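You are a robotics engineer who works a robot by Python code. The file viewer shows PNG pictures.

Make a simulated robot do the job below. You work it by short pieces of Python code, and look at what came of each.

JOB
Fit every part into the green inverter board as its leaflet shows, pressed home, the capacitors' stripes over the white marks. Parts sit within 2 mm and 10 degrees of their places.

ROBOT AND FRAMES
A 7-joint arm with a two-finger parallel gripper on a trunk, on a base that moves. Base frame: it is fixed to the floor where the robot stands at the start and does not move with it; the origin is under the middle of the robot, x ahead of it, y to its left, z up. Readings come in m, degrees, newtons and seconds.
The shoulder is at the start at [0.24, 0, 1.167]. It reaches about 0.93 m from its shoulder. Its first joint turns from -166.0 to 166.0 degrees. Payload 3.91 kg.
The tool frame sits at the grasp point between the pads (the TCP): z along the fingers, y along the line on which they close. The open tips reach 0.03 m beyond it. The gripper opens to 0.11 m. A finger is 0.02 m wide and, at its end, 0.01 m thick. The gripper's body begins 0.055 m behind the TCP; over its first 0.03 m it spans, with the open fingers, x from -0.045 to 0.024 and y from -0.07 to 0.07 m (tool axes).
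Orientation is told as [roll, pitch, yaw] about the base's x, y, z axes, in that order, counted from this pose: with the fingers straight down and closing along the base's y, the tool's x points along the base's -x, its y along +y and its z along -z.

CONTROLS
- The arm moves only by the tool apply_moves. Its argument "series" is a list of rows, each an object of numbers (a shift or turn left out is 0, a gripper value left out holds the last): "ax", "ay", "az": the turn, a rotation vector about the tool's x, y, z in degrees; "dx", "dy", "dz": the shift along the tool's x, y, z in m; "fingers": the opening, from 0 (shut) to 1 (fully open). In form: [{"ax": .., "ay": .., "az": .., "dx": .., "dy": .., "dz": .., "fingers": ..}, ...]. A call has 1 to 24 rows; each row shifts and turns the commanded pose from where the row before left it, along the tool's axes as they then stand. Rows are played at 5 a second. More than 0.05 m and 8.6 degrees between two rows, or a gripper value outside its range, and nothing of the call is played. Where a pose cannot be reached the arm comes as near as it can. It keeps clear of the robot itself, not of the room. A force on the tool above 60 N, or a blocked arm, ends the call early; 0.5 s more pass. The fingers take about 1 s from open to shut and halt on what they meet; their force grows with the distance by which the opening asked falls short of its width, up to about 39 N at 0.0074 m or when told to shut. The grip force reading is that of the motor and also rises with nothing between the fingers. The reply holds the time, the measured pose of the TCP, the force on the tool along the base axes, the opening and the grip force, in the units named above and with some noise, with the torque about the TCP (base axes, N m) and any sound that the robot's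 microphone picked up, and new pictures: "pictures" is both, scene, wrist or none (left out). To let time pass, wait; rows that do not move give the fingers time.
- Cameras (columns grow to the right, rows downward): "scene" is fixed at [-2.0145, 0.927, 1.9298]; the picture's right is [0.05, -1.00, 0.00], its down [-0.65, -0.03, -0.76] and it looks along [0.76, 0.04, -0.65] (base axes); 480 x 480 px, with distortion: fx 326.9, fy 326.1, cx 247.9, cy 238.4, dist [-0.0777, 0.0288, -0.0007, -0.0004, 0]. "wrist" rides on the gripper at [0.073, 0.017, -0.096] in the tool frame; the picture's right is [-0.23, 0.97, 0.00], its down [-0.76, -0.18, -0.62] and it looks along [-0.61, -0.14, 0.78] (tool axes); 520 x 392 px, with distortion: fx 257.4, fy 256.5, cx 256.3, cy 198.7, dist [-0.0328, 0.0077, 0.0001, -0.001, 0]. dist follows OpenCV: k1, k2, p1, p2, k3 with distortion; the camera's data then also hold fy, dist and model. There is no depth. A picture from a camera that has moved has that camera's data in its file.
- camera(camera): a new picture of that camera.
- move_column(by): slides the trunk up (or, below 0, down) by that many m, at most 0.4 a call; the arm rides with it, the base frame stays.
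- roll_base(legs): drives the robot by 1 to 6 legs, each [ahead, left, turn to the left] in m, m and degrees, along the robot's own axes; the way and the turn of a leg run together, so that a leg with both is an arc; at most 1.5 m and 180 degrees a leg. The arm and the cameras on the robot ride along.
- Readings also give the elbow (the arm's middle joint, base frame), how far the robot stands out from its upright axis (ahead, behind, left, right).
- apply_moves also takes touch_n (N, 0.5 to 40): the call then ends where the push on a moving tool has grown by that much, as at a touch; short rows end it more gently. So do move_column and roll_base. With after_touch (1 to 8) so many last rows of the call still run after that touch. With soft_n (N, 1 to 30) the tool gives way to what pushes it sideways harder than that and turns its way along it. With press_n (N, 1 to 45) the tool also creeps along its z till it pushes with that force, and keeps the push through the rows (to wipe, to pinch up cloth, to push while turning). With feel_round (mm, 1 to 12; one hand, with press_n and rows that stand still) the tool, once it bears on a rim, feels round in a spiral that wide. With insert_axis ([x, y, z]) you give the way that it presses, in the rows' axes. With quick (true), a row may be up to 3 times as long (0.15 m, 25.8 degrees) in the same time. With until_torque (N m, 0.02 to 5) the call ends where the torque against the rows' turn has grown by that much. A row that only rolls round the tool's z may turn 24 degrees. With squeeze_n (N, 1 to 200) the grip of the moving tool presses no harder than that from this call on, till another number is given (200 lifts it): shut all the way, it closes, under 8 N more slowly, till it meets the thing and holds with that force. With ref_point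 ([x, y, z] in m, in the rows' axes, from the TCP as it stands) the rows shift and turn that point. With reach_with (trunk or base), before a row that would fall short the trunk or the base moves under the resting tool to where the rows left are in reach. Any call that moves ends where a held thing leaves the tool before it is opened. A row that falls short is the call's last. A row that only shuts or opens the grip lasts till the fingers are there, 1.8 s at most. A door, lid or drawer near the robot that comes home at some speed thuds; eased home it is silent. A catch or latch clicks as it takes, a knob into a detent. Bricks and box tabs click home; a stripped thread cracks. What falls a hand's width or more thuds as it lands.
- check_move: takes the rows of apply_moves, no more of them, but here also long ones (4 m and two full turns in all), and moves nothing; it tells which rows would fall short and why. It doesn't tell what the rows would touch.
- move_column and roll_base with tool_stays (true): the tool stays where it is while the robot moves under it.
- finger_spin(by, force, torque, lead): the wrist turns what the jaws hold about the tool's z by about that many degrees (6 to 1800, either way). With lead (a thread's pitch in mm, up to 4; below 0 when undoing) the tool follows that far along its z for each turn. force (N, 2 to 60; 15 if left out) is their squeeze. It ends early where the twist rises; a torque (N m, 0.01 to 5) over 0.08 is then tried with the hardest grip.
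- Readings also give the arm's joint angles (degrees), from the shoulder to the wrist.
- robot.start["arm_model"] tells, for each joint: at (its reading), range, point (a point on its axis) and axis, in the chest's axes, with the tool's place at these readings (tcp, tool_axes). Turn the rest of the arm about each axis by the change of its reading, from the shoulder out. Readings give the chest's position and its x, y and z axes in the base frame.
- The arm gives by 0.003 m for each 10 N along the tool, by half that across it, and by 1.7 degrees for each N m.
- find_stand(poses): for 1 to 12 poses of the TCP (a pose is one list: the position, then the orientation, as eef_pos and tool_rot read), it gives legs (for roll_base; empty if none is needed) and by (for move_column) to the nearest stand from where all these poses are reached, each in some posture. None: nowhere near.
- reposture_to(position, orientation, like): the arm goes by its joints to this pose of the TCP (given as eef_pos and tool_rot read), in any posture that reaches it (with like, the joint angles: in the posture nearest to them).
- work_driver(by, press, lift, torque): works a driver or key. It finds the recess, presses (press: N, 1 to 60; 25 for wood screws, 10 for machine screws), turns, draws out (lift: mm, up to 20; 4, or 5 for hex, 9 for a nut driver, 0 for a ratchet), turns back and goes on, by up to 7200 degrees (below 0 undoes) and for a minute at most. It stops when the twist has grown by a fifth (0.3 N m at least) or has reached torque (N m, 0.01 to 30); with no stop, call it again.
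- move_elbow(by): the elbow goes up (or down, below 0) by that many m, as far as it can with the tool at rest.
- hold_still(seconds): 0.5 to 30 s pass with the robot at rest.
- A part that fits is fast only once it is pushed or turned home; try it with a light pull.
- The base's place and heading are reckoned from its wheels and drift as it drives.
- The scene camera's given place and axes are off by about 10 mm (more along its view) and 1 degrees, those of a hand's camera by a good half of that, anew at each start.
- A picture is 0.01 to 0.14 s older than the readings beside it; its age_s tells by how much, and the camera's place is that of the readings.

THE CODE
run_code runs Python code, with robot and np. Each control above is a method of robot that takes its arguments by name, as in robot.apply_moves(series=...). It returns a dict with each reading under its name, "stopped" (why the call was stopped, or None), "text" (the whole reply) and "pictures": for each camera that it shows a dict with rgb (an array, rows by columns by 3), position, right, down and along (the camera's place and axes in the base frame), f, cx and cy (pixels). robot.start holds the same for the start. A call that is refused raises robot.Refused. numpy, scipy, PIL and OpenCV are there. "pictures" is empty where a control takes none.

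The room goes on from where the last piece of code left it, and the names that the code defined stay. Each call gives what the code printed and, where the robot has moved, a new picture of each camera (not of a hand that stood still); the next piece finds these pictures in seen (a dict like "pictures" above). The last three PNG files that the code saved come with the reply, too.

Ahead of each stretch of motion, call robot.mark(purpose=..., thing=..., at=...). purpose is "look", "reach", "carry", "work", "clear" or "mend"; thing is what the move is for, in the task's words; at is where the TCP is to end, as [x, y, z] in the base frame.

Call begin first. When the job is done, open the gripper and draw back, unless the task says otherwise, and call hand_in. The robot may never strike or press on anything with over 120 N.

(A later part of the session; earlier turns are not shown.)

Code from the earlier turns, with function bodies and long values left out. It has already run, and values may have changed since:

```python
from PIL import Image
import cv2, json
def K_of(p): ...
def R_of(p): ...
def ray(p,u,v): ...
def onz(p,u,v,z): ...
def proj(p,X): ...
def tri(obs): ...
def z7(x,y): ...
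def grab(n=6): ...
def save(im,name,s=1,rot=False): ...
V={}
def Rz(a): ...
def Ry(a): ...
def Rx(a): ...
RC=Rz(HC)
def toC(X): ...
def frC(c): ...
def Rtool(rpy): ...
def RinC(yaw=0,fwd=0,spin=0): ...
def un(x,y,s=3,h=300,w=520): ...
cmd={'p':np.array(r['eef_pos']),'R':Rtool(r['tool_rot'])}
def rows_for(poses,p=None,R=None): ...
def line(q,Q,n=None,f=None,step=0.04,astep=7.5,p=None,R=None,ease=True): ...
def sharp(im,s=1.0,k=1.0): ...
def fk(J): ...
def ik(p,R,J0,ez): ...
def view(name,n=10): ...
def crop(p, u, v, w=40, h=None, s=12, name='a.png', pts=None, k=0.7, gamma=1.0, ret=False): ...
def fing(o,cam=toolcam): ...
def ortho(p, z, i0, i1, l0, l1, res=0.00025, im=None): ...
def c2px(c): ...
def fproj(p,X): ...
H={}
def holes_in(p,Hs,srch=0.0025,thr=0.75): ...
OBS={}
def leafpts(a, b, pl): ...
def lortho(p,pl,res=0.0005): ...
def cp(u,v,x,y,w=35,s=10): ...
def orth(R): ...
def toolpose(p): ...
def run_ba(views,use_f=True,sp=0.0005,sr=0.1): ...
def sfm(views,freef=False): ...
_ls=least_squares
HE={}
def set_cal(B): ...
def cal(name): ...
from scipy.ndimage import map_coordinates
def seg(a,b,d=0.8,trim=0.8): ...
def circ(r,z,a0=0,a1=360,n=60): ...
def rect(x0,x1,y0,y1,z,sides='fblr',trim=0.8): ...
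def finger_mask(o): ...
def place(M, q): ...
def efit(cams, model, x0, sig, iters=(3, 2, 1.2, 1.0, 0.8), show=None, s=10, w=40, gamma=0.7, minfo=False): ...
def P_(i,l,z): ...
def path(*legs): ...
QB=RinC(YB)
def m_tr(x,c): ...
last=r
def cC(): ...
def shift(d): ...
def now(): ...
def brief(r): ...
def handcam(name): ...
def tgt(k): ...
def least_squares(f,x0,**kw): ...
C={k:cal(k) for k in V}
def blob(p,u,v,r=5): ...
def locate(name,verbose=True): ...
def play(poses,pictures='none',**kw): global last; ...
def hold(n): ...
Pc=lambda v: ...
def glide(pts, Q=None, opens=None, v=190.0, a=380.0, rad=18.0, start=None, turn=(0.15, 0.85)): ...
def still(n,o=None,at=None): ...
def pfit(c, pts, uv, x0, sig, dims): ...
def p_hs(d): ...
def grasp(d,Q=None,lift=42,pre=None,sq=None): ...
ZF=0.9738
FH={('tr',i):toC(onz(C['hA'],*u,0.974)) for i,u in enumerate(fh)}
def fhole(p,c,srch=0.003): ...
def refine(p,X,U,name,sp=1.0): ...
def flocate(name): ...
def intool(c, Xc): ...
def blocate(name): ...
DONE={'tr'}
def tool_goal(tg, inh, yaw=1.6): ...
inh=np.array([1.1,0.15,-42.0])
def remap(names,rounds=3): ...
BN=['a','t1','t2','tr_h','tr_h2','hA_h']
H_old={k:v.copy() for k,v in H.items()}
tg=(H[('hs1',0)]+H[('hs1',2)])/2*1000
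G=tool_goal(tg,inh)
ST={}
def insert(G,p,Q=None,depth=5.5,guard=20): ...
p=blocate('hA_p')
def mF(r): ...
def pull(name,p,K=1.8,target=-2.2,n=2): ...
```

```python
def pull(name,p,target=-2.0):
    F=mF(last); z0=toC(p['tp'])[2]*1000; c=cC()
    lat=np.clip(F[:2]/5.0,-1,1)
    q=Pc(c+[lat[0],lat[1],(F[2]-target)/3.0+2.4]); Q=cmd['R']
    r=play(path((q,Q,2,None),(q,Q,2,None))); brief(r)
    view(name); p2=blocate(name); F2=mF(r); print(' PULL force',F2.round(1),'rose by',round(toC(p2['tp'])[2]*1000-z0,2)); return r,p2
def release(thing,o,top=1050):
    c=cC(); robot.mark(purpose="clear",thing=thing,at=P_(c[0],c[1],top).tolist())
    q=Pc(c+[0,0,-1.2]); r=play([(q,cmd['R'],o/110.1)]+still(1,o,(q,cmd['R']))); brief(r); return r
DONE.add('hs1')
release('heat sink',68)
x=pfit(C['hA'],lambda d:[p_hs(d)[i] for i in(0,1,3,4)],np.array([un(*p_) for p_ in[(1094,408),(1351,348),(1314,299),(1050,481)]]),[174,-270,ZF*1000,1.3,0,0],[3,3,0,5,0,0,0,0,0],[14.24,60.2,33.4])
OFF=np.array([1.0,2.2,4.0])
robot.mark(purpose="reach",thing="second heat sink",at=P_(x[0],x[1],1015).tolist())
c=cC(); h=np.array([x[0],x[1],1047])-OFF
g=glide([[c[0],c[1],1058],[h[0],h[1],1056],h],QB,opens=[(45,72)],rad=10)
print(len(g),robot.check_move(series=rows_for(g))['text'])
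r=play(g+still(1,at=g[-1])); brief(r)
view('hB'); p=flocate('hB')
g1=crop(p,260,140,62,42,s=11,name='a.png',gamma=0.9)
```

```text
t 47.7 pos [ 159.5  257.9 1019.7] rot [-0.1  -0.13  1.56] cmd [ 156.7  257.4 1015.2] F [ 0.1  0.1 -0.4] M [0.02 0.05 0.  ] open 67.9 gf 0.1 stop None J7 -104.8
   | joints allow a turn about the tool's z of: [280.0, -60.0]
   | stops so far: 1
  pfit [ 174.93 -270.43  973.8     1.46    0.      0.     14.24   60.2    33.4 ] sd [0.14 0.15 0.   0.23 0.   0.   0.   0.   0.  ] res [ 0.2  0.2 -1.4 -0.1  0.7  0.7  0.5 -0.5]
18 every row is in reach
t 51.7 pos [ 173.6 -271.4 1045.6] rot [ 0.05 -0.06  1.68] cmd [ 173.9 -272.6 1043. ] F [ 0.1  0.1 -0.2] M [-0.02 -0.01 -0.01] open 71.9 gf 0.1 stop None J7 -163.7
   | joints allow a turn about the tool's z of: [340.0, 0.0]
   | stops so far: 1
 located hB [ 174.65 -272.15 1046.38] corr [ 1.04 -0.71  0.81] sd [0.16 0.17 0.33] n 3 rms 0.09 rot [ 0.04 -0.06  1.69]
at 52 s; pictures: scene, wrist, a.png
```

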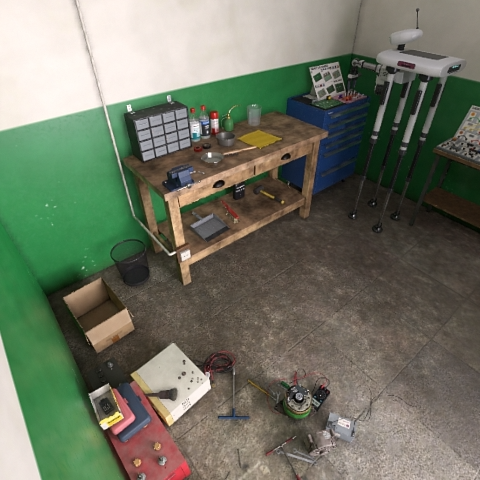

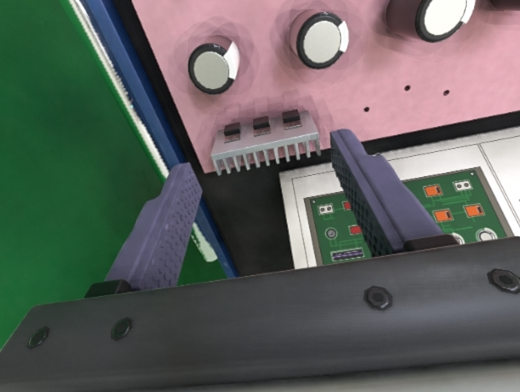

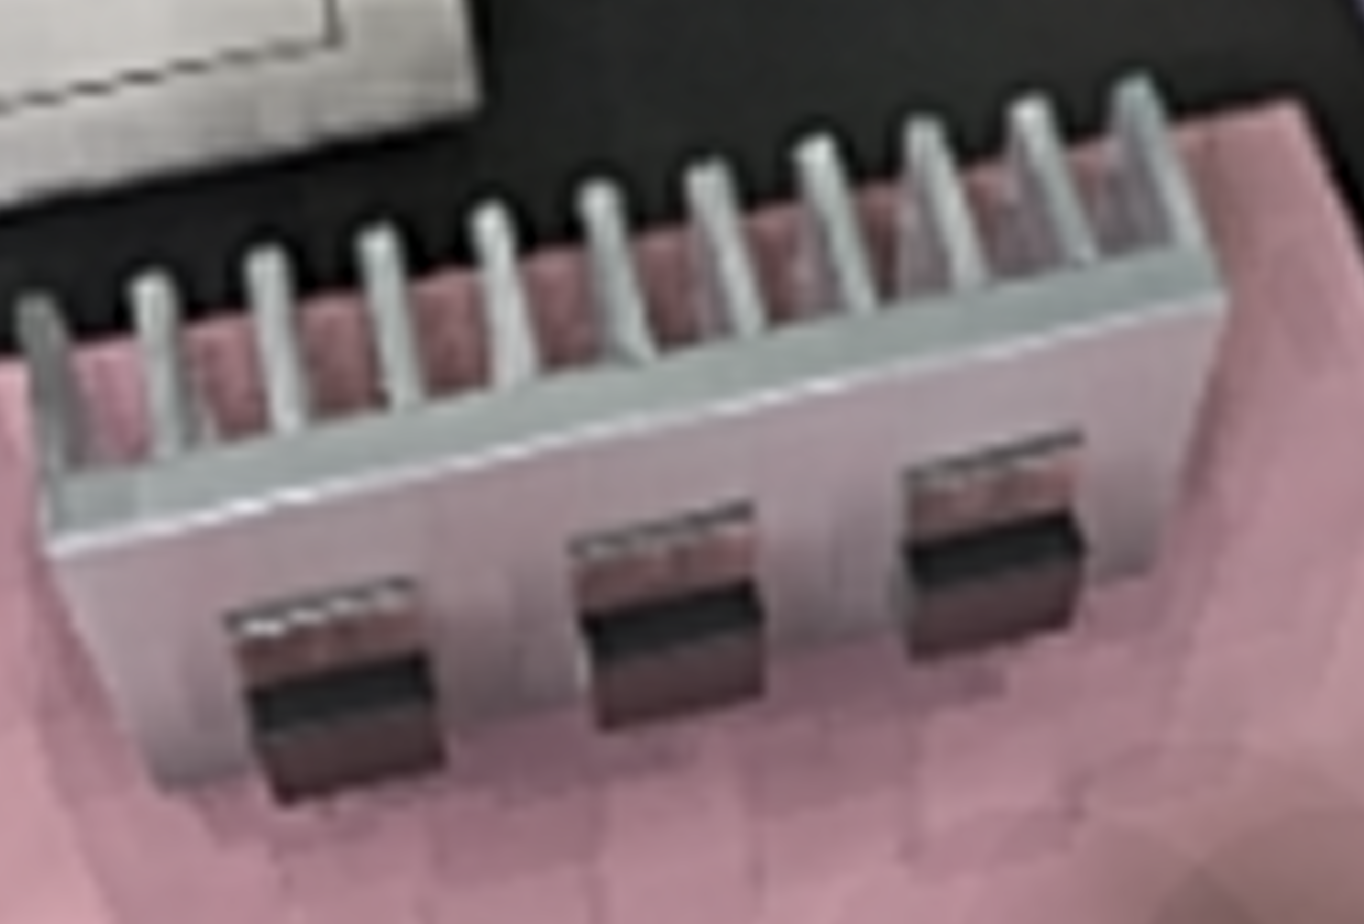

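```python
uv=np.array([g1(*p_) for p_ in[(45,559),(1228,297),(16,296),(1150,72),(160,788),(1152,572)]])
x=pfit(p,p_hs,uv,[174,-270,ZF*1000,1.3,0,0],[3,3,0,5,0,0,0,0,0],[14.24,60.26,33.4])
d=np.array([x[0],x[1],ZF*1000+40.7])-toC(p['tp'])*1000; print(d)
r=grasp(d); view('hB_g'); pg=flocate('hB_g')
inh=intool(pg,(x[:3]+Rz(x[3])@[0.8,0.1,0])*1e-3); print('in hand',inh)
tg=(H[('hs2',0)]+H[('hs2',2)])/2*1000; G=tool_goal(tg,inh); print(tg,G)
def carry(G,Q,top=1071,hov=9,off=None):
    off=OFF if off is None else off
    c=cC(); h=G+[0,0,hov]-off
    r0=[(Pc(c+[0,0,3]),cmd['R'],None)]
    g=r0+glide([[c[0],c[1],top],[h[0],h[1],top],h],Q,rad=20,start=c+[0,0,3])
    r=play(g+still(1,at=g[-1])); brief(r); return r
robot.mark(purpose="carry",thing="second heat sink",at=Pc(G).tolist())
r=carry(G,QB,off=np.array([0.5,2.2,3.7]))
view('hB_h'); p=blocate('hB_h'); print(G+[0,0,9]-toC(p['tp'])*1000)
Image.fromarray(np.vstack([crop(V[k],262,160,85,45,s=8,ret=True) for k in('hA_h','hB_h')])).save('a.png')
```

```text
pfit [ 175.18 -269.45  973.8     1.4     0.      0.     14.24   60.26   33.4 ] sd [0.1  0.1  0.   0.19 0.   0.   0.   0.   0.  ] res [ 0.3  0.6 -0.6 -0.1 -0.2 -0.1  0.4  0.1  0.6 -0.7 -0.4  0.2]
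[  0.528    2.698  -31.8785]
t 53.9 pos [ 173.8 -267.6 1013.7] rot [-0.06 -0.04  1.62] cmd [ 174.5 -269.9 1011.1] F [ 0.3 -0.7 -0.6] M [-0.04  0.01 -0.02] open 58.9 gf 39.2 stop None J7 -162.8
   | mean force: [-0.11, -0.35, -0.05]
   | joints allow a turn about the tool's z of: [340.0, -10.0]
   | stops so far: 1
 located hB_g [ 174.76 -268.41 1014.87] corr [ 0.97 -0.83  1.2 ] sd [0.14 0.14 0.25] n 3 rms 0.13 rot [-0.07 -0.04  1.63]
in hand [  1.1685  -0.9023 -41.0737]
[160.6253 171.5077 976.9156] [ 159.4321  172.3771 1017.9892]
t 57.8 pos [ 161.6  171.9 1025.5] rot [-0.14 -0.05  1.65] cmd [ 158.9  170.2 1023.3] F [-0.   0.7 -1.6] M [ 0.01  0.01 -0.03] open 58.9 gf 39.1 stop None J7 -109.6
   | joints allow a turn about the tool's z of: [290.0, -60.0]
   | stops so far: 1
 located hB_h [ 160.62  172.36 1025.88] corr [-0.99  0.47  0.37] sd [0.04 0.04 0.06] n 10 rms 0.06 rot [-0.1  -0.05  1.67]
[-1.1871  0.017   1.1059]
at 58 s; pictures: scene, wrist, a.png
```

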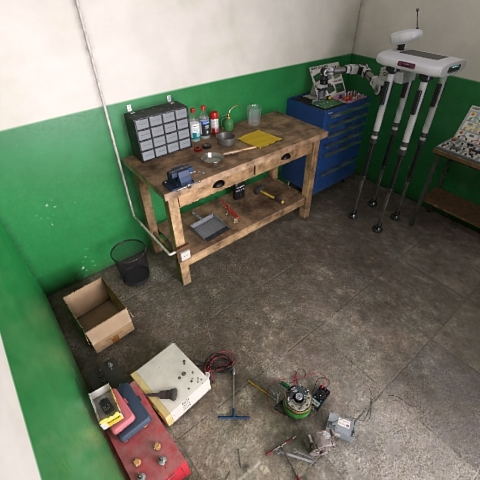

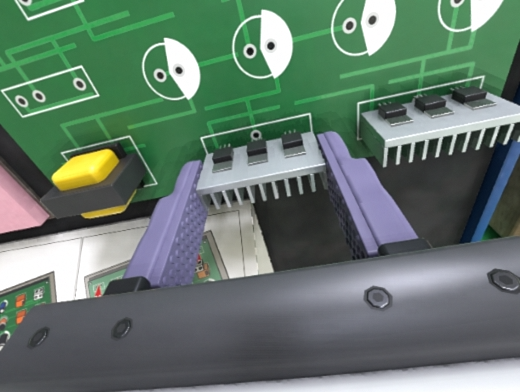

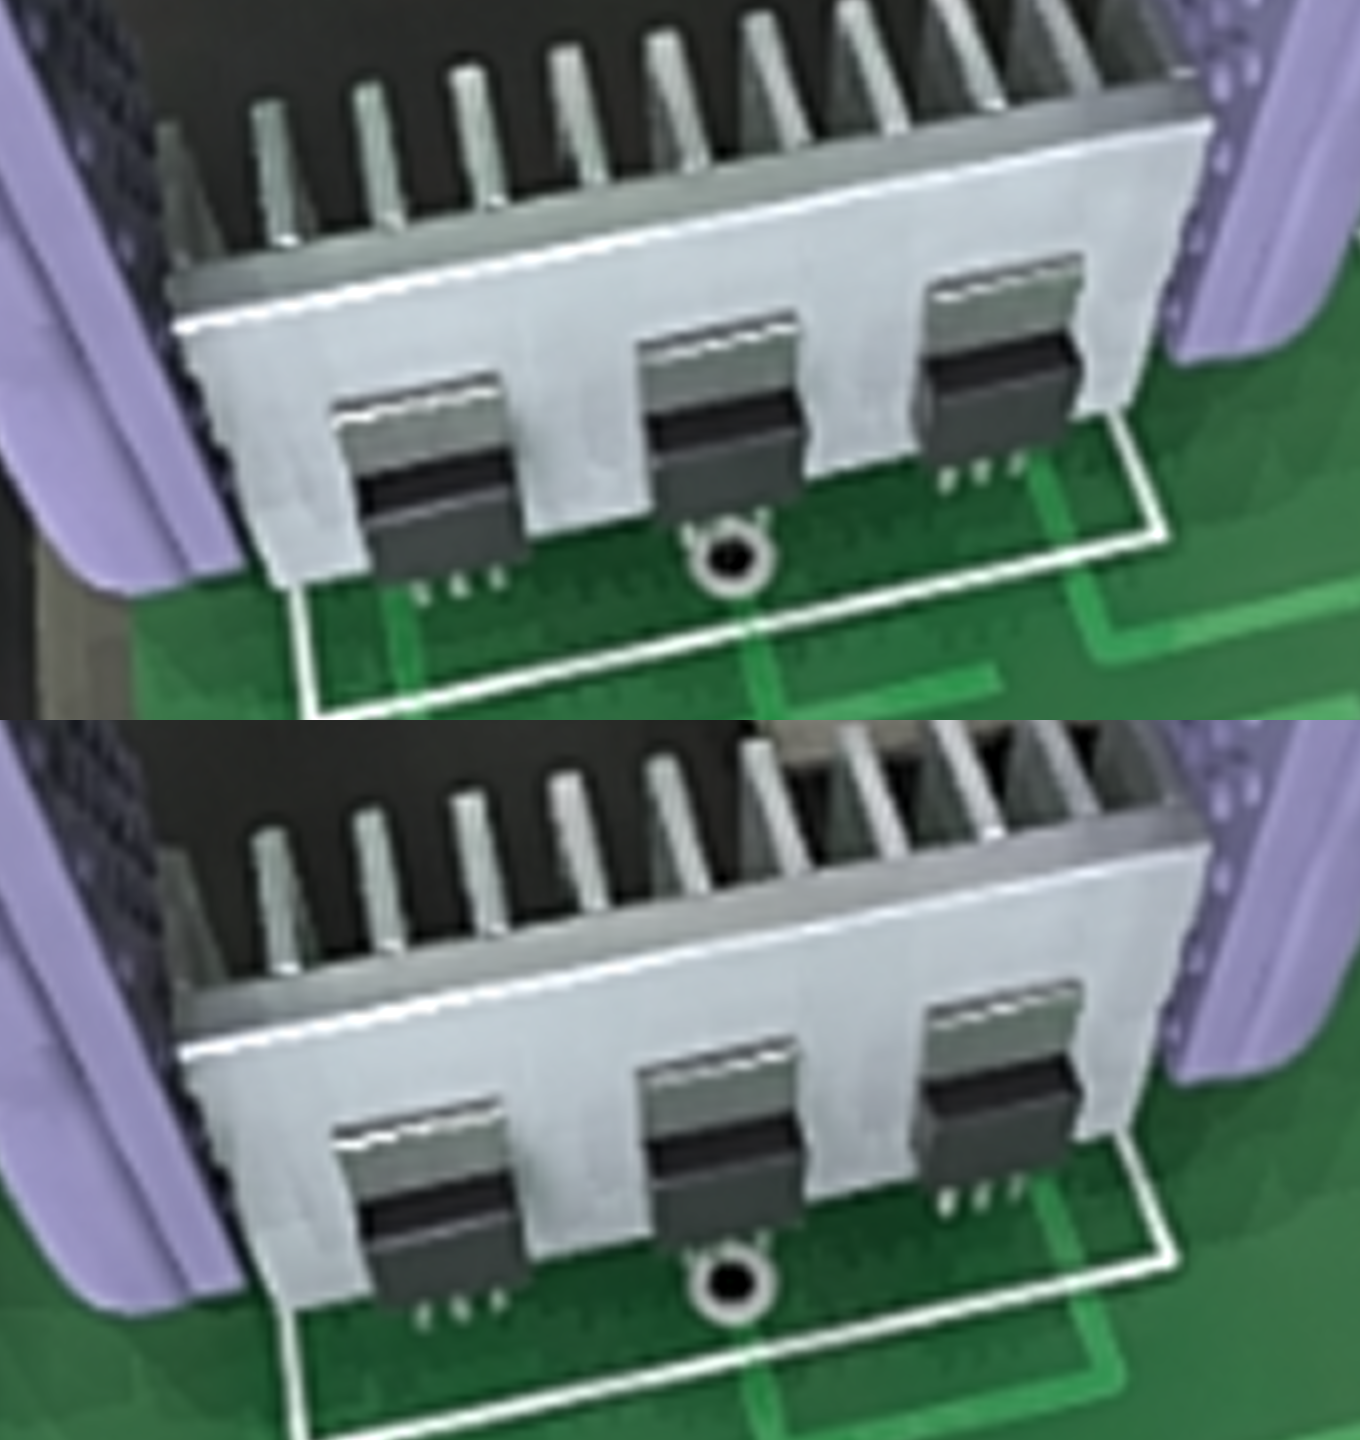

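```python
BN.append('hB_h'); remap(BN); p=blocate('hB_h')
tg=(H[('hs2',0)]+H[('hs2',2)])/2*1000; G=tool_goal(tg,[1.05,0.08,-41.05]); print(G)
def seat_it(name,thing,G,p,depth=6.0,Q=None,target=-2.0):
    robot.mark(purpose="work",thing=thing+": press it home in the board",at=Pc(G).tolist())
    r=insert(G,p,Q=Q,depth=depth)
    view(name+'_p'); p=blocate(name+'_p'); e=G-toC(p['tp'])*1000; print(' to goal',e.round(2))
    if 'snap' in r['text'] and 'pop' not in r['text'] and not r['stopped'] and abs(e[2])<1.6:
        r,p2=pull(name+'_q',p,target); return ('pop' not in r['text']),p2
    print(' NOT SEATED'); return False,p
ok,p=seat_it('hB','second heat sink',G,p); print(ok)
crop(p,262,150,85,60,s=8,name='a.png',gamma=0.9)
```

```text
located hB_h [ 160.62  172.37 1025.88] corr [-0.99  0.48  0.37] sd [0.04 0.04 0.06] n 10 rms 0.04 rot [-0.11 -0.05  1.66]
[ 159.5826  171.4025 1017.9656]
t 59.8 pos [ 159.3  171.  1019. ] rot [-0.02 -0.11  1.63] cmd [ 157.9  169.2 1009.4] F [ 2.  -1.1 11.5] M [-0.06  0.07  0.02] open 58.9 gf 38.5 stop None J7 -109.4
   | mean force: [1.02, -0.52, 11.0]
   | joints allow a turn about the tool's z of: [290.0, -60.0]
   | heard: snap
   | stops so far: 1
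 located hB_p [ 159.46  171.46 1018.21] corr [ 0.11  0.49 -0.84] sd [0.03 0.04 0.06] n 9 rms 0.05 rot [-0.04 -0.11  1.66]
 to goal [ 0.12 -0.05 -0.25]
t 60.7 pos [ 159.4  171.  1019.1] rot [-0.01 -0.05  1.64] cmd [ 158.   169.  1016.1] F [ 0.3  0.2 -5.1] M [-0.01 -0.03 -0.01] open 58.9 gf 39.1 stop None J7 -109.3
   | mean force: [-0.59, 0.89, -3.79]
   | joints allow a turn about the tool's z of: [290.0, -60.0]
   | stops so far: 1
 located hB_q [ 159.5   171.45 1018.21] corr [ 0.11  0.47 -0.86] sd [0.03 0.04 0.06] n 9 rms 0.05 rot [-0.03 -0.05  1.66]
 PULL force [ 0.2  1.1 -3.8] rose by 0.0
True
at 61 s; pictures: scene, wrist, a.png
```

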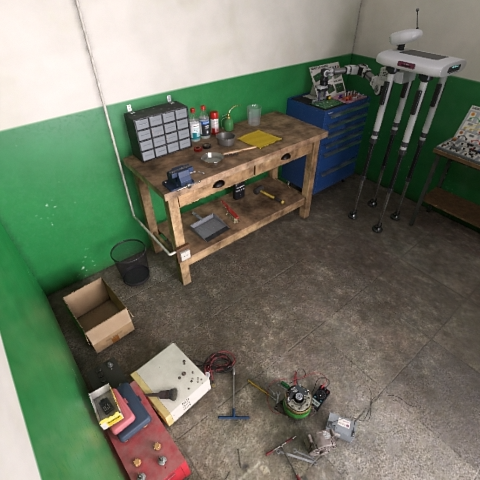

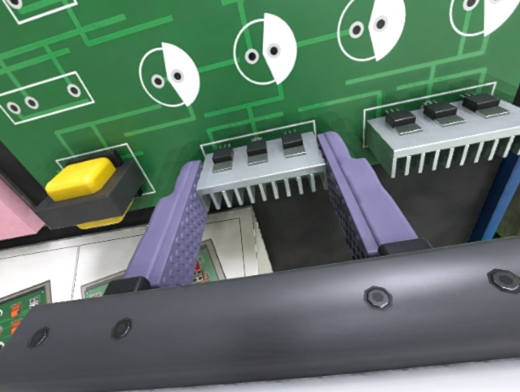

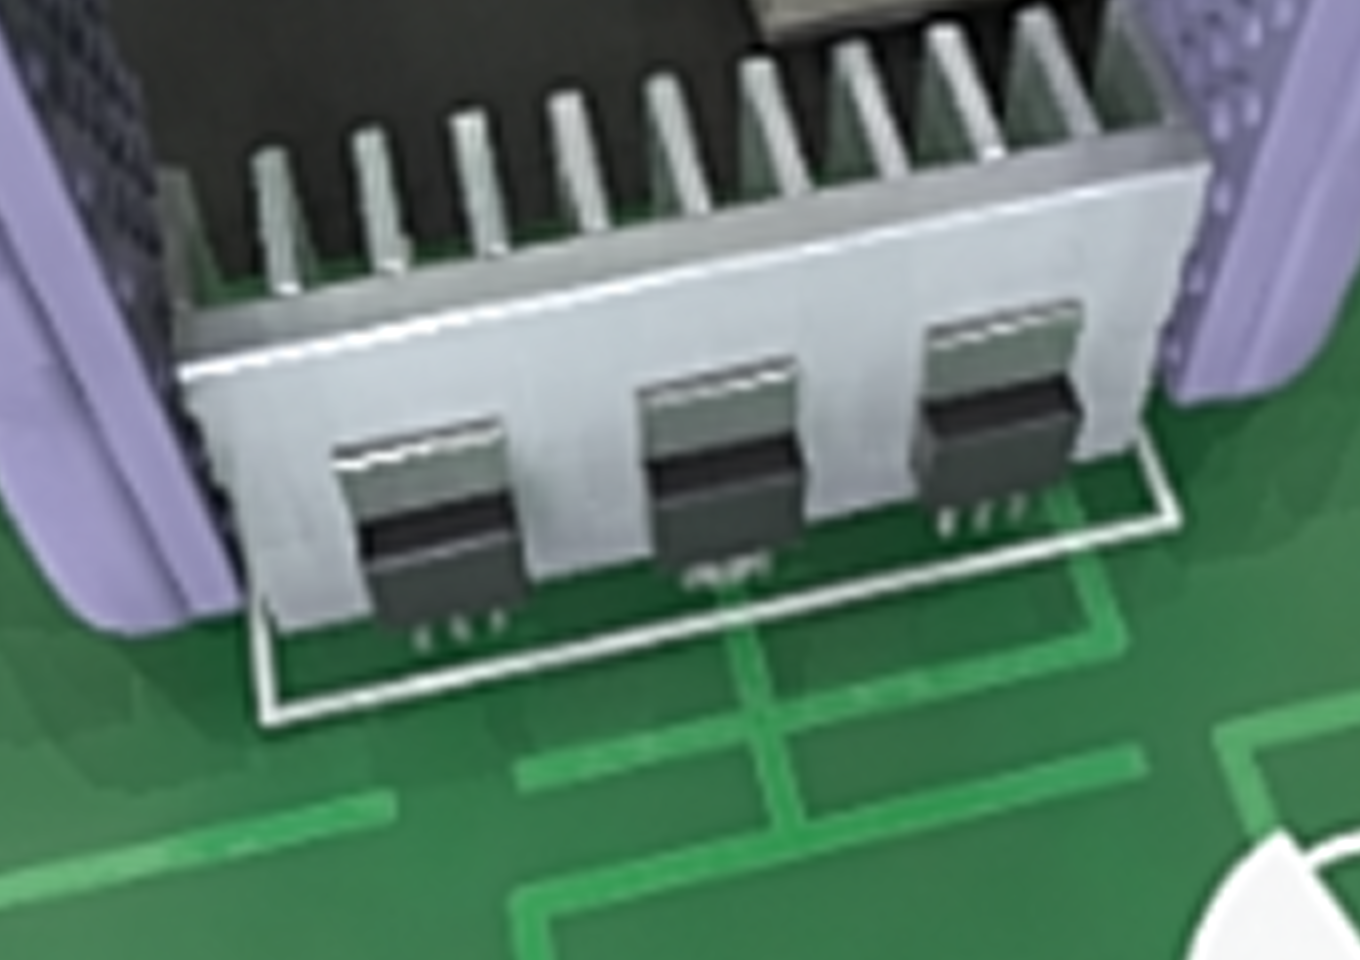

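```python
DONE.add('hs2')
def pull(name,p,target=-2.0):
    F=mF(last); z0=toC(p['tp'])[2]*1000; c=cC()
    lat=np.clip(F[:2]/5.0,-1,1)
    q=Pc(c+[lat[0],lat[1],(F[2]-target)/3.0+1.7]); Q=cmd['R']
    r=play(path((q,Q,2,None),(q,Q,2,None))); brief(r)
    view(name); p2=blocate(name); F2=mF(r); print(' PULL force',F2.round(1),'rose by',round(toC(p2['tp'])[2]*1000-z0,2)); return r,p2
hc=handcam('t2')
for px in [(530,562),(450,585),(385,610),(320,590),(240,470),(175,345),(30,330)]:
    u=cp(340,155,*px); d=RC.T@ray(hc,*u); o=toC(hc['position']); X=o+d*(-0.010-o[0])/d[0]; print((X*1000-[0,32.45,-30]).round(1))
for px in [(270,190),(330,290),(400,390)]:
    u=un(*px); d=RC.T@ray(hc,*u); o=toC(hc['position']); X=o+d*(-0.010-o[0])/d[0]; print((X*1000-[0,32.45,-30]).round(1))
def m_cap(x,c):
    rm,ro,h,hw=x[6:10]
    L=[circ(1,0,90+62,450-62,50)*[rm,rm,1,1,1,1]+[0,0,h,0,0,0]]
    for s in(-1,1):
        a=np.radians(90+s*hw); u=np.array([np.cos(a),np.sin(a),0])
        L.append(np.array([np.r_[u*(rm+(ro-rm)*t)+[0,0,h],u] for t in np.linspace(0.3,0.7,5)]))
    return place(np.vstack(L),x[:6])
CAP={}
for nm,x0,vs in [('k1',(124,-135.5),['hA','hA_u','t2']),('k2',(125,-185),['hA','hB','t2']),('k3',(126,-235),['hA','hB','hA_u']),('k4',(127,-285),['hA','hB','hA_u'])]:
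    x=efit([C[v] for v in vs],m_cap,[*x0,ZF*1000,1.3,0,0,9.3,12,32,48],[3,3,0,10,0,0,1,0,3,10],show=True,w=0,minfo=True,iters=(2,1.5,1,0.8)); CAP[nm]=(x,HE['show'])
Image.fromarray(np.vstack([np.hstack([cv2.resize(i,(420,420)) for i in CAP[k][1]]) for k in CAP])).save('a.png')
```

```text
[-10.    0.6   1.1]
[-10.    4.6   0.5]
[-10.    8.   -0.7]
[-10.   10.3   2.8]
[-10.   10.4  15.6]
[-10.    9.9  26.6]
[-10.   14.5  29.7]
[-10.   14.9  72.1]
[-10.   15.9  58.4]
[-10.   16.2  39.4]
  fit [ 125.15 -134.9   973.8     8.79    0.      0.      9.36   12.     31.74   42.26] sd [0.04 0.05 0.   0.61 0.   0.   0.03 0.   0.13 0.67] rms 1.16 n [52, 51, 60]
  fit [ 125.02 -185.91  973.8     0.64    0.      0.      8.12   12.     31.51   41.98] sd [0.03 0.05 0.   0.59 0.   0.   0.03 0.   0.09 0.66] rms 1.14 n [53, 32, 60]
  fit [ 125.73 -235.5   973.8    -0.34    0.      0.      7.93   12.     34.2    46.2 ] sd [0.03 0.04 0.   0.71 0.   0.   0.02 0.   0.08 0.71] rms 0.62 n [53, 55, 55]
  fit [ 126.86 -285.3   973.8     1.2     0.      0.      7.91   12.     34.46   33.05] sd [0.03 0.06 0.   0.26 0.   0.   0.03 0.   0.09 0.27] rms 0.72 n [60, 60, 60]
at 61 s; pictures: a.png
```

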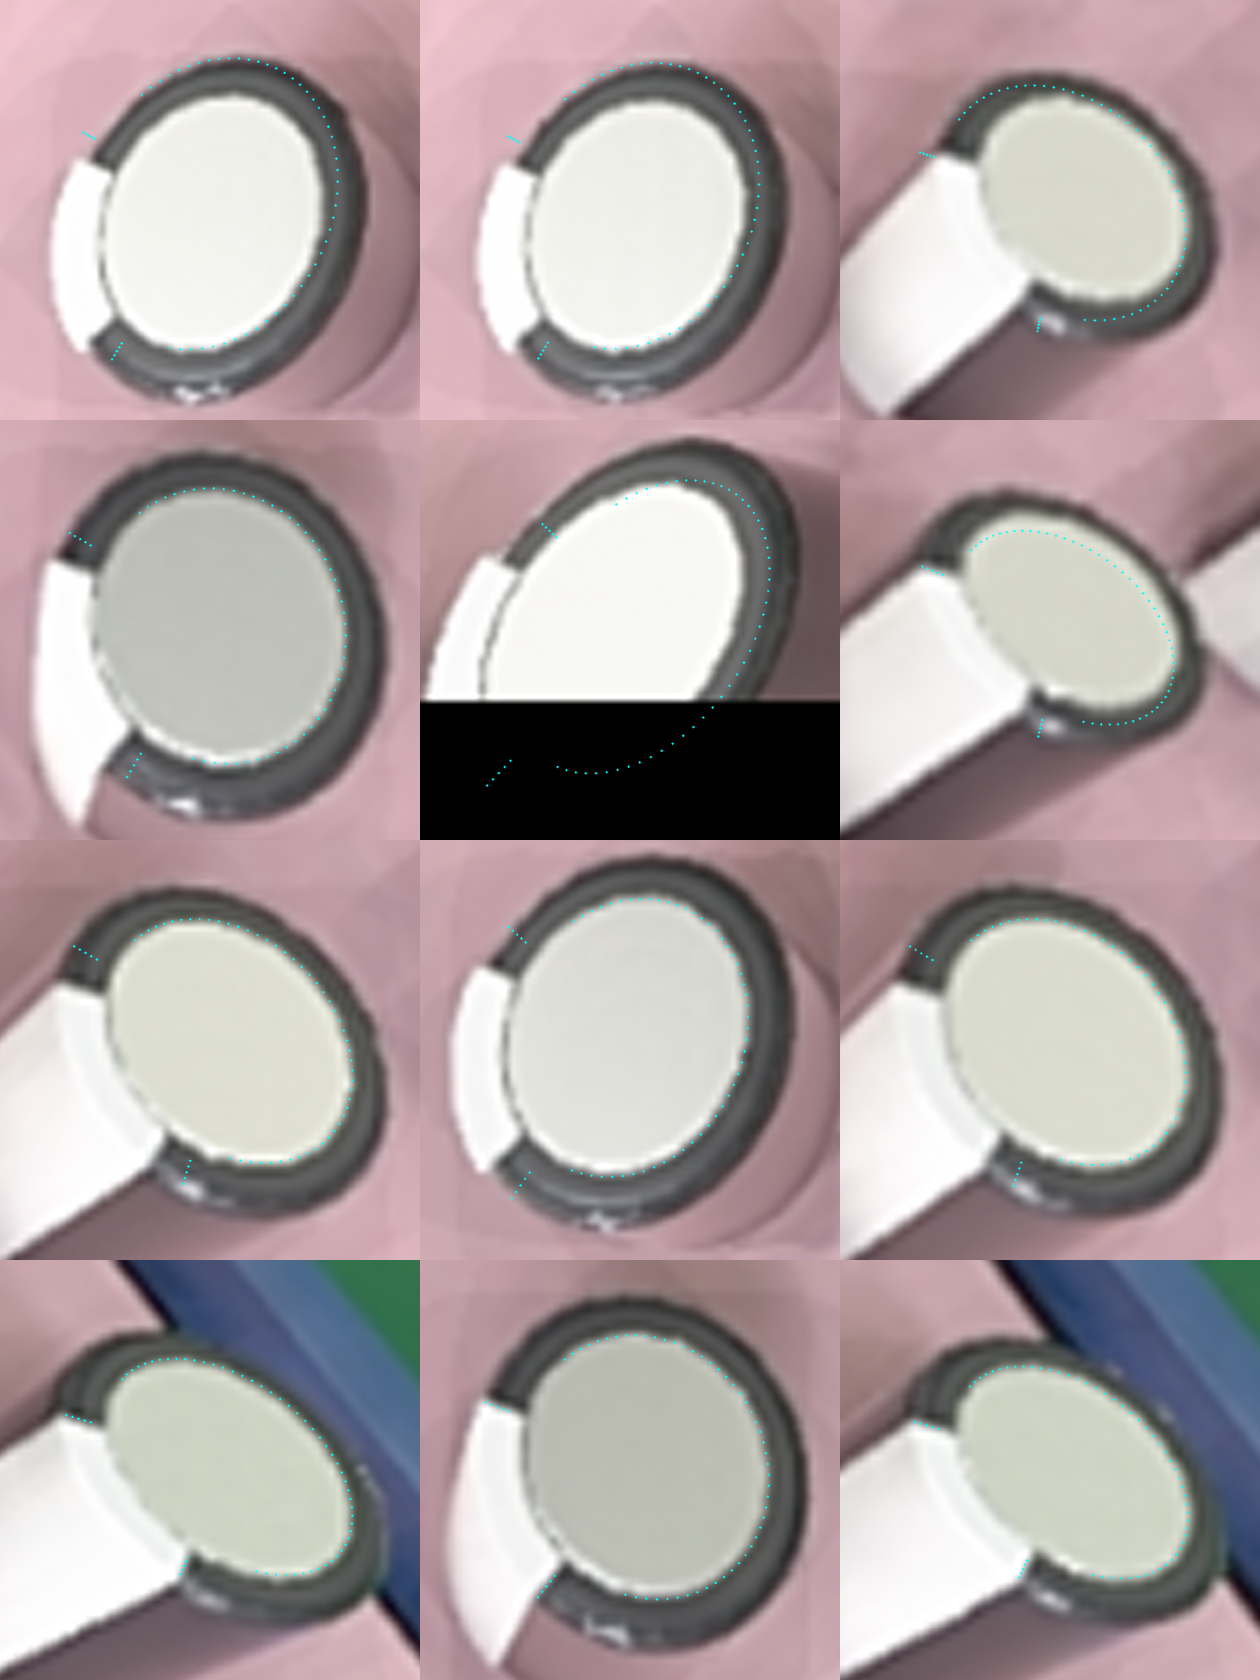

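```python
from scipy.ndimage import gaussian_filter1d as gf1
def efit(cams,model,x0,sig,iters=(3,2,1.2,1.0,0.8),show=None,gamma=0.8,minfo=True,pad=10):
    # model(x,cam)->(points,tangents[,polarity]); polarity +1: brighter on the left of the tangent seen from above
    x0=np.array(x0,float);sig=np.array(sig,float);fr=sig>0;x=x0.copy()
    ms=[finger_mask(c['open']) if not c.get('nomask') else np.zeros((392,520),np.uint8) for c in cams]
    ims=[255*(np.clip(c['rgb'],0,255)/255)**1.0 for c in cams]
    for rad in iters:
        T=[]
        for c,m,im in zip(cams,ms,ims):
            o=model(x,c);P,D=o[:2];pol=o[2] if len(o)>2 else np.zeros(len(P))
            uv=fproj(c,P);t=fproj(c,P+D*1e-4)-uv;t/=np.linalg.norm(t,axis=1)[:,None];n=np.c_[t[:,1],-t[:,0]]
            ok=(uv[:,0]>3)&(uv[:,0]<516)&(uv[:,1]>3)&(uv[:,1]<388);ii=np.clip(np.round(uv).astype(int),0,[519,391]);ok&=m[ii[:,1],ii[:,0]]==0
            ds=np.arange(-2*rad-0.5,2*rad+0.51,0.1);S_=uv[:,None]+n[:,None]*ds[None,:,None]
            pr=sum(np.stack([map_coordinates(im[...,k],[S_[...,1]+t[:,1:2]*e,S_[...,0]+t[:,0:1]*e],order=1,mode='nearest') for k in range(3)],-1) for e in(-0.7,0,0.7))/3
            gr=gf1(pr,5,axis=1,order=1,mode='nearest')*10;g=np.linalg.norm(gr,axis=2);gl=gr@[0.3,0.59,0.11]
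            g=np.where(pol[:,None]==0,g,np.maximum(gl*pol[:,None],0)*1.7)
            pk=np.zeros_like(g);pk[:,1:-1]=(g[:,1:-1]>=g[:,2:])&(g[:,1:-1]>g[:,:-2])
            sc=pk*g*np.exp(-0.5*(ds/rad)**2);j=sc.argmax(1);gm=g[np.arange(len(j)),j];ok&=(sc.max(1)>3)
            T.append((uv+n*ds[j][:,None],n,ok*np.minimum(gm/30,1)))
        def f(y):
            z=x.copy();z[fr]=y
            r=np.concatenate([((fproj(c,model(z,c)[0])-tg)*n).sum(1)*wt/0.4 for c,(tg,n,wt) in zip(cams,T)])
            r=np.sign(r)*np.sqrt(2*np.log1p(0.5*r*r))
            return np.r_[r,(y-x0[fr])/sig[fr]]
        so=_ls(f,x[fr],method='lm');x[fr]=so.x
    sd=np.zeros(len(x));sd[fr]=np.sqrt(np.diag(np.linalg.inv(so.jac.T@so.jac)))
    if show:
        out=[]
        for c in cams:
            uv=fproj(c,model(x,c)[0]);ce=(uv.max(0)+uv.min(0))/2;ww=int((uv.max(0)-uv.min(0)).max()/2+pad);ss=640/(2*ww)
            o=crop(c,*ce,ww,s=ss,ret=True,gamma=gamma,k=0.4);u0,v0=np.round(ce)
            for p_ in uv: cv2.circle(o,(int((u0+ww-p_[0])*ss*16),int((v0+ww-p_[1])*ss*16)),28,(0,255,255),-1,cv2.LINE_AA,4)
            out.append(cv2.resize(o,(640,640)))
        HE['show']=out
        if show is not True: Image.fromarray(np.hstack(out)).save(show)
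    if minfo: print('  fit',x.round(2),'sd',sd[fr].round(2),'rms',round(float(np.sqrt(np.mean(so.fun**2))),2),'n',[int((t[2]>0).sum()) for t in T])
    return x
def m_cap(x,c):
    rm,ro,h,hw=x[6:10]
    L=[circ(1,0,90+45,450-45,50)*[rm,rm,1,1,1,1]+[0,0,h,0,0,0]];pol=[1]*50
    for s in(-1,1):
        a=np.radians(90+s*hw); u=np.array([np.cos(a),np.sin(a),0])
        L.append(np.array([np.r_[u*(rm+(ro-rm)*t)+[0,0,h],u] for t in np.linspace(0.25,0.65,6)]));pol+=[-s]*6
    return (*place(np.vstack(L),x[:6]),np.array(pol))
for nm,x0,vs in [('k1',(123.5,-135.5),['hA','hA_u','t2']),('k2',(124.6,-185.5),['hA','hB','t2']),('k3',(125.7,-235.5),['hA','hB','hA_u']),('k4',(126.8,-285.3),['hA','hB','hA_u'])]:
    x=efit([C[v] for v in vs],m_cap,[*x0,ZF*1000,1.3,0,0,7.9,10.8,34.3,33],[3,3,0,10,0,0,1,0,3,10],show=True,iters=(2,1.5,1,0.8)); CAP[nm]=(x,HE['show'])
Image.fromarray(np.vstack([np.hstack([cv2.resize(i,(360,360)) for i in CAP[k][1]]) for k in CAP])).save('a.png')
```

```text
fit [ 123.45 -135.39  973.8     1.48    0.      0.      7.93   10.8    33.66   32.8 ] sd [0.03 0.04 0.24 0.02 0.15 0.24] rms 1.05 n [62, 62, 62]
  fit [ 124.66 -185.44  973.8     1.42    0.      0.      7.97   10.8    33.85   32.93] sd [0.03 0.04 0.29 0.03 0.06 0.28] rms 1.02 n [62, 37, 62]
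  fit [ 125.72 -235.51  973.8     1.22    0.      0.      7.91   10.8    34.18   32.76] sd [0.02 0.04 0.23 0.02 0.07 0.23] rms 0.65 n [62, 62, 62]
  fit [ 126.85 -285.29  973.8     1.15    0.      0.      7.9    10.8    34.43   32.93] sd [0.03 0.06 0.26 0.02 0.09 0.26] rms 0.71 n [62, 62, 62]
at 61 s; pictures: a.png
```

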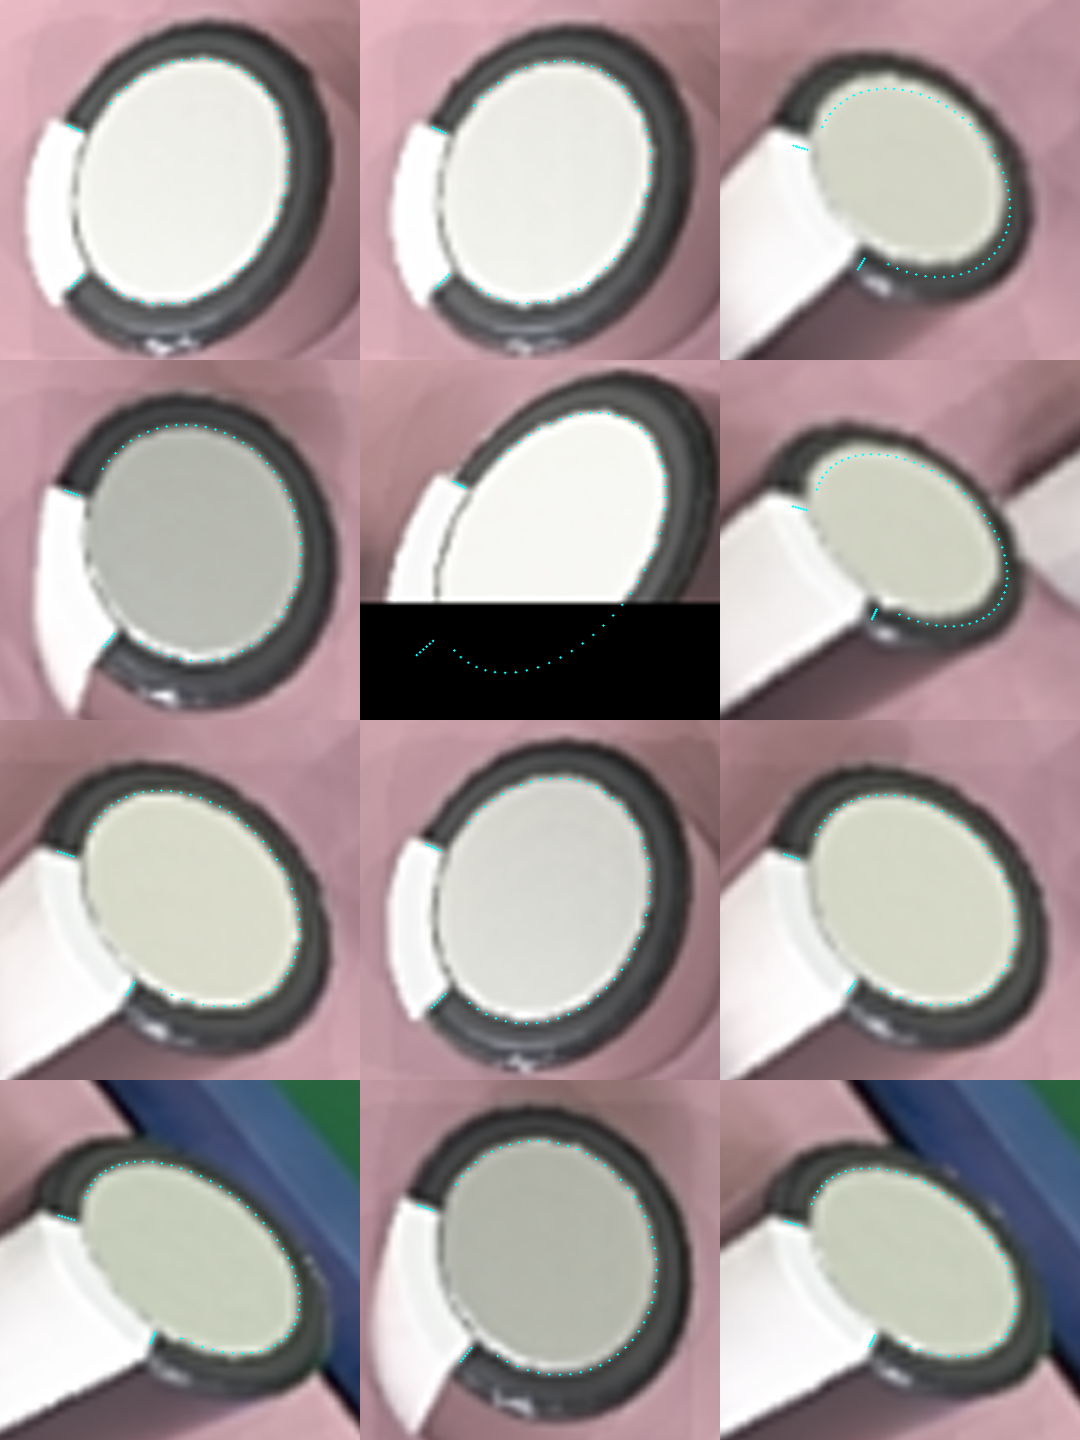

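```python
def goto_hover(thing,x,o,zh=1047,top=1056,off=None,gz=1015,Q=None):
    off=OFF if off is None else off
    robot.mark(purpose="reach",thing=thing,at=P_(x[0],x[1],gz).tolist())
    c=cC(); h=np.array([x[0],x[1],zh])-off
    g=glide([[c[0],c[1],top+2],[h[0],h[1],top],h],QB if Q is None else Q,opens=[(top-c[2]+5,o)],rad=10)
    r=play(g+still(1,at=g[-1])); brief(r); return r
release('second heat sink',66)
OFF=np.array([0.6,1.3,3.6])
goto_hover('big capacitor',CAP['k1'][0],34)
view('k1'); p=flocate('k1')
CD=[7.92,10.8,34.1,32.9]
x=efit([p],m_cap,[*CAP['k1'][0][:6],*CD],[3,3,0,10,0,0,0.3,0,0,0],show='a.png')
print(toC(p['tp'])*1000-cC())
```

```text
t 61.7 pos [ 160.1  171.4 1018.5] rot [-0.03 -0.09  1.7 ] cmd [ 158.   169.  1014.9] F [-0.3 -0.3 -0.4] M [-0.02  0.02  0.  ] open 65.5 gf 0.0 stop None J7 -109.4
   | joints allow a turn about the tool's z of: [290.0, -60.0]
   | stops so far: 1
t 64.8 pos [ 124.5 -135.1 1047.1] rot [-0.02 -0.09  1.62] cmd [ 122.9 -136.7 1043.4] F [-0.3 -0.1  0.1] M [-0.01  0.01  0.01] open 34.0 gf 0.1 stop None J7 -140.5
   | joints allow a turn about the tool's z of: [230.0, -30.0]
   | stops so far: 1
 located k1 [ 122.45 -135.52 1047.4 ] corr [-2.07 -0.46  0.28] sd [0.14 0.09 0.18] n 4 rms 0.04 rot [-0.01 -0.09  1.62]
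  fit [ 123.22 -135.63  973.8     1.18    0.      0.      7.97   10.8    34.1    32.9 ] sd [0.05 0.06 0.51 0.04] rms 0.23 n [62]
[-0.4046  1.1679  4.0025]
at 65 s; pictures: scene, wrist, a.png
```

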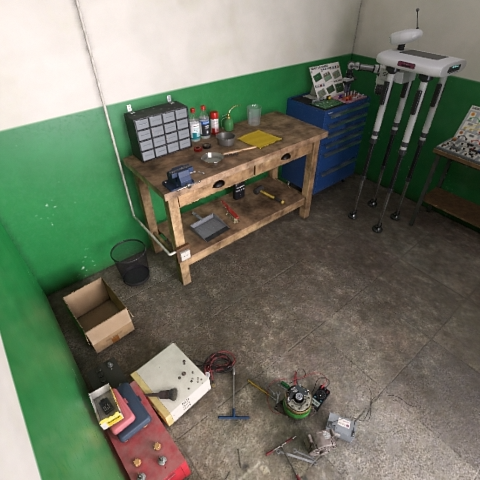

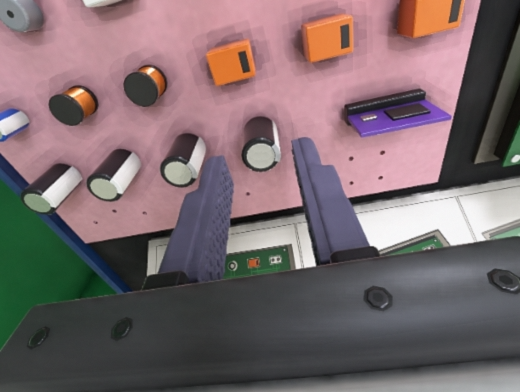

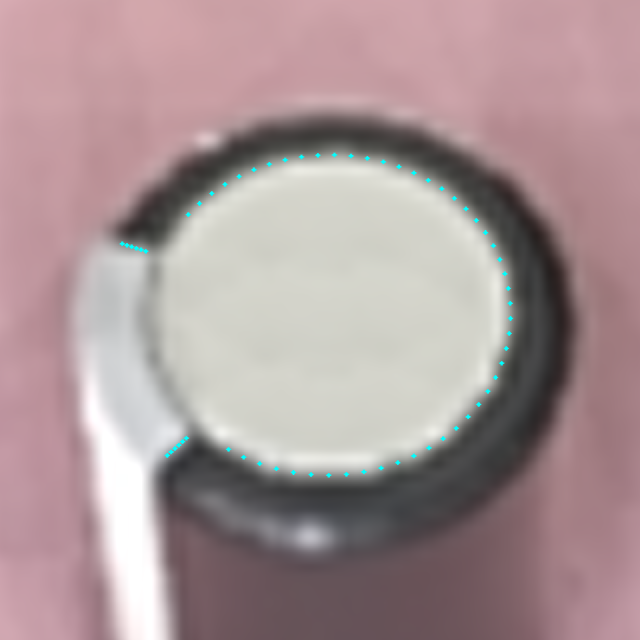

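```python
def addFH(name,p,ctr,offs,yaw=1.3):
    for i,o in enumerate(offs):
        if (name,i) in FH: continue
        c=np.r_[(np.array(ctr[:2])+(Rz(yaw)@[*o,0])[:2])*1e-3,ZF]; u=fhole(p,c,0.002)
        if u is not None: FH[(name,i)]=toC(onz(p,*u,ZF)); print('  new foam hole',name,i,((FH[(name,i)]-c)*1000).round(2)[:2])
for i in range(3): FH[('hB',i)]=FH[('hA',i)]+Rz(1.3)@np.array([0,-0.090,0])
d=np.array([x[0],x[1],ZF*1000+41])-toC(p['tp'])*1000; print(d)
r=grasp(d); view('k1_g'); pg=flocate('k1_g')
xg=efit([pg],m_cap,x,[3,3,0,10,0,0,0.3,0,0,0]); inh=intool(pg,xg[:3]*1e-3); print('in hand',inh)
G=tool_goal(tgt('c1'),inh); print(G)
robot.mark(purpose="carry",thing="big capacitor",at=Pc(G).tolist())
r=carry(G,QB,off=np.array([0.8,2.2,3.5]))
view('k1_h'); p=blocate('k1_h'); print(G+[0,0,9]-toC(p['tp'])*1000)
xh=efit([handcam('k1_h')],m_cap,[*inh,0,0,0,*xg[6:]],[3,3,0,10,0,0,0.3,0,0,0],show='b.png')
save(V['k1_h']['rgb'][:300],'a.png',3,True)
```

```text
[  0.7756  -0.1018 -32.6025]
t 66.5 pos [ 124.  -136.4 1014. ] rot [-0.03  0.08  1.58] cmd [ 123.6 -136.8 1010.8] F [-0.6  0.8  0.5] M [-0.    0.01  0.  ] open 20.4 gf 38.8 stop None J7 -140.3
   | mean force: [-0.2, 0.16, -0.35]
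   | joints allow a turn about the tool's z of: [310.0, -30.0]
   | stops so far: 1
 located k1_g [ 123.99 -135.83 1015.13] corr [-0.01  0.61  1.12] sd [0.06 0.08 0.07] n 7 rms 0.05 rot [-0.04  0.07  1.6 ]
  fit [ 123.52 -135.73  973.8     1.05    0.      0.      7.96   10.8    34.1    32.9 ] sd [0.04 0.08 0.55 0.04] rms 0.29 n [43]
in hand [ -0.4124   0.1492 -41.3329]
[ 108.559   274.2977 1018.2485]
t 70.3 pos [ 109.   273.6 1025.5] rot [-0.1   0.02  1.64] cmd [ 107.8  272.1 1023.7] F [-0.9  0.4 -0.4] M [-0.02  0.02 -0.04] open 20.4 gf 38.9 stop None J7 -97.2
   | joints allow a turn about the tool's z of: [270.0, -70.0]
   | stops so far: 1
 located k1_h [ 108.01  273.41 1026.56] corr [-0.99 -0.15  1.06] sd [0.04 0.04 0.09] n 18 rms 0.12 rot [-0.03  0.1   1.68]
[0.5486 0.8866 0.6885]
  fit [ -0.43   0.14 -41.33  -0.52   0.     0.     7.98  10.8   34.1   32.9 ] sd [0.05 0.08 0.54 0.04] rms 0.31 n [43]
at 70 s; pictures: scene, wrist, b.png, a.png
```

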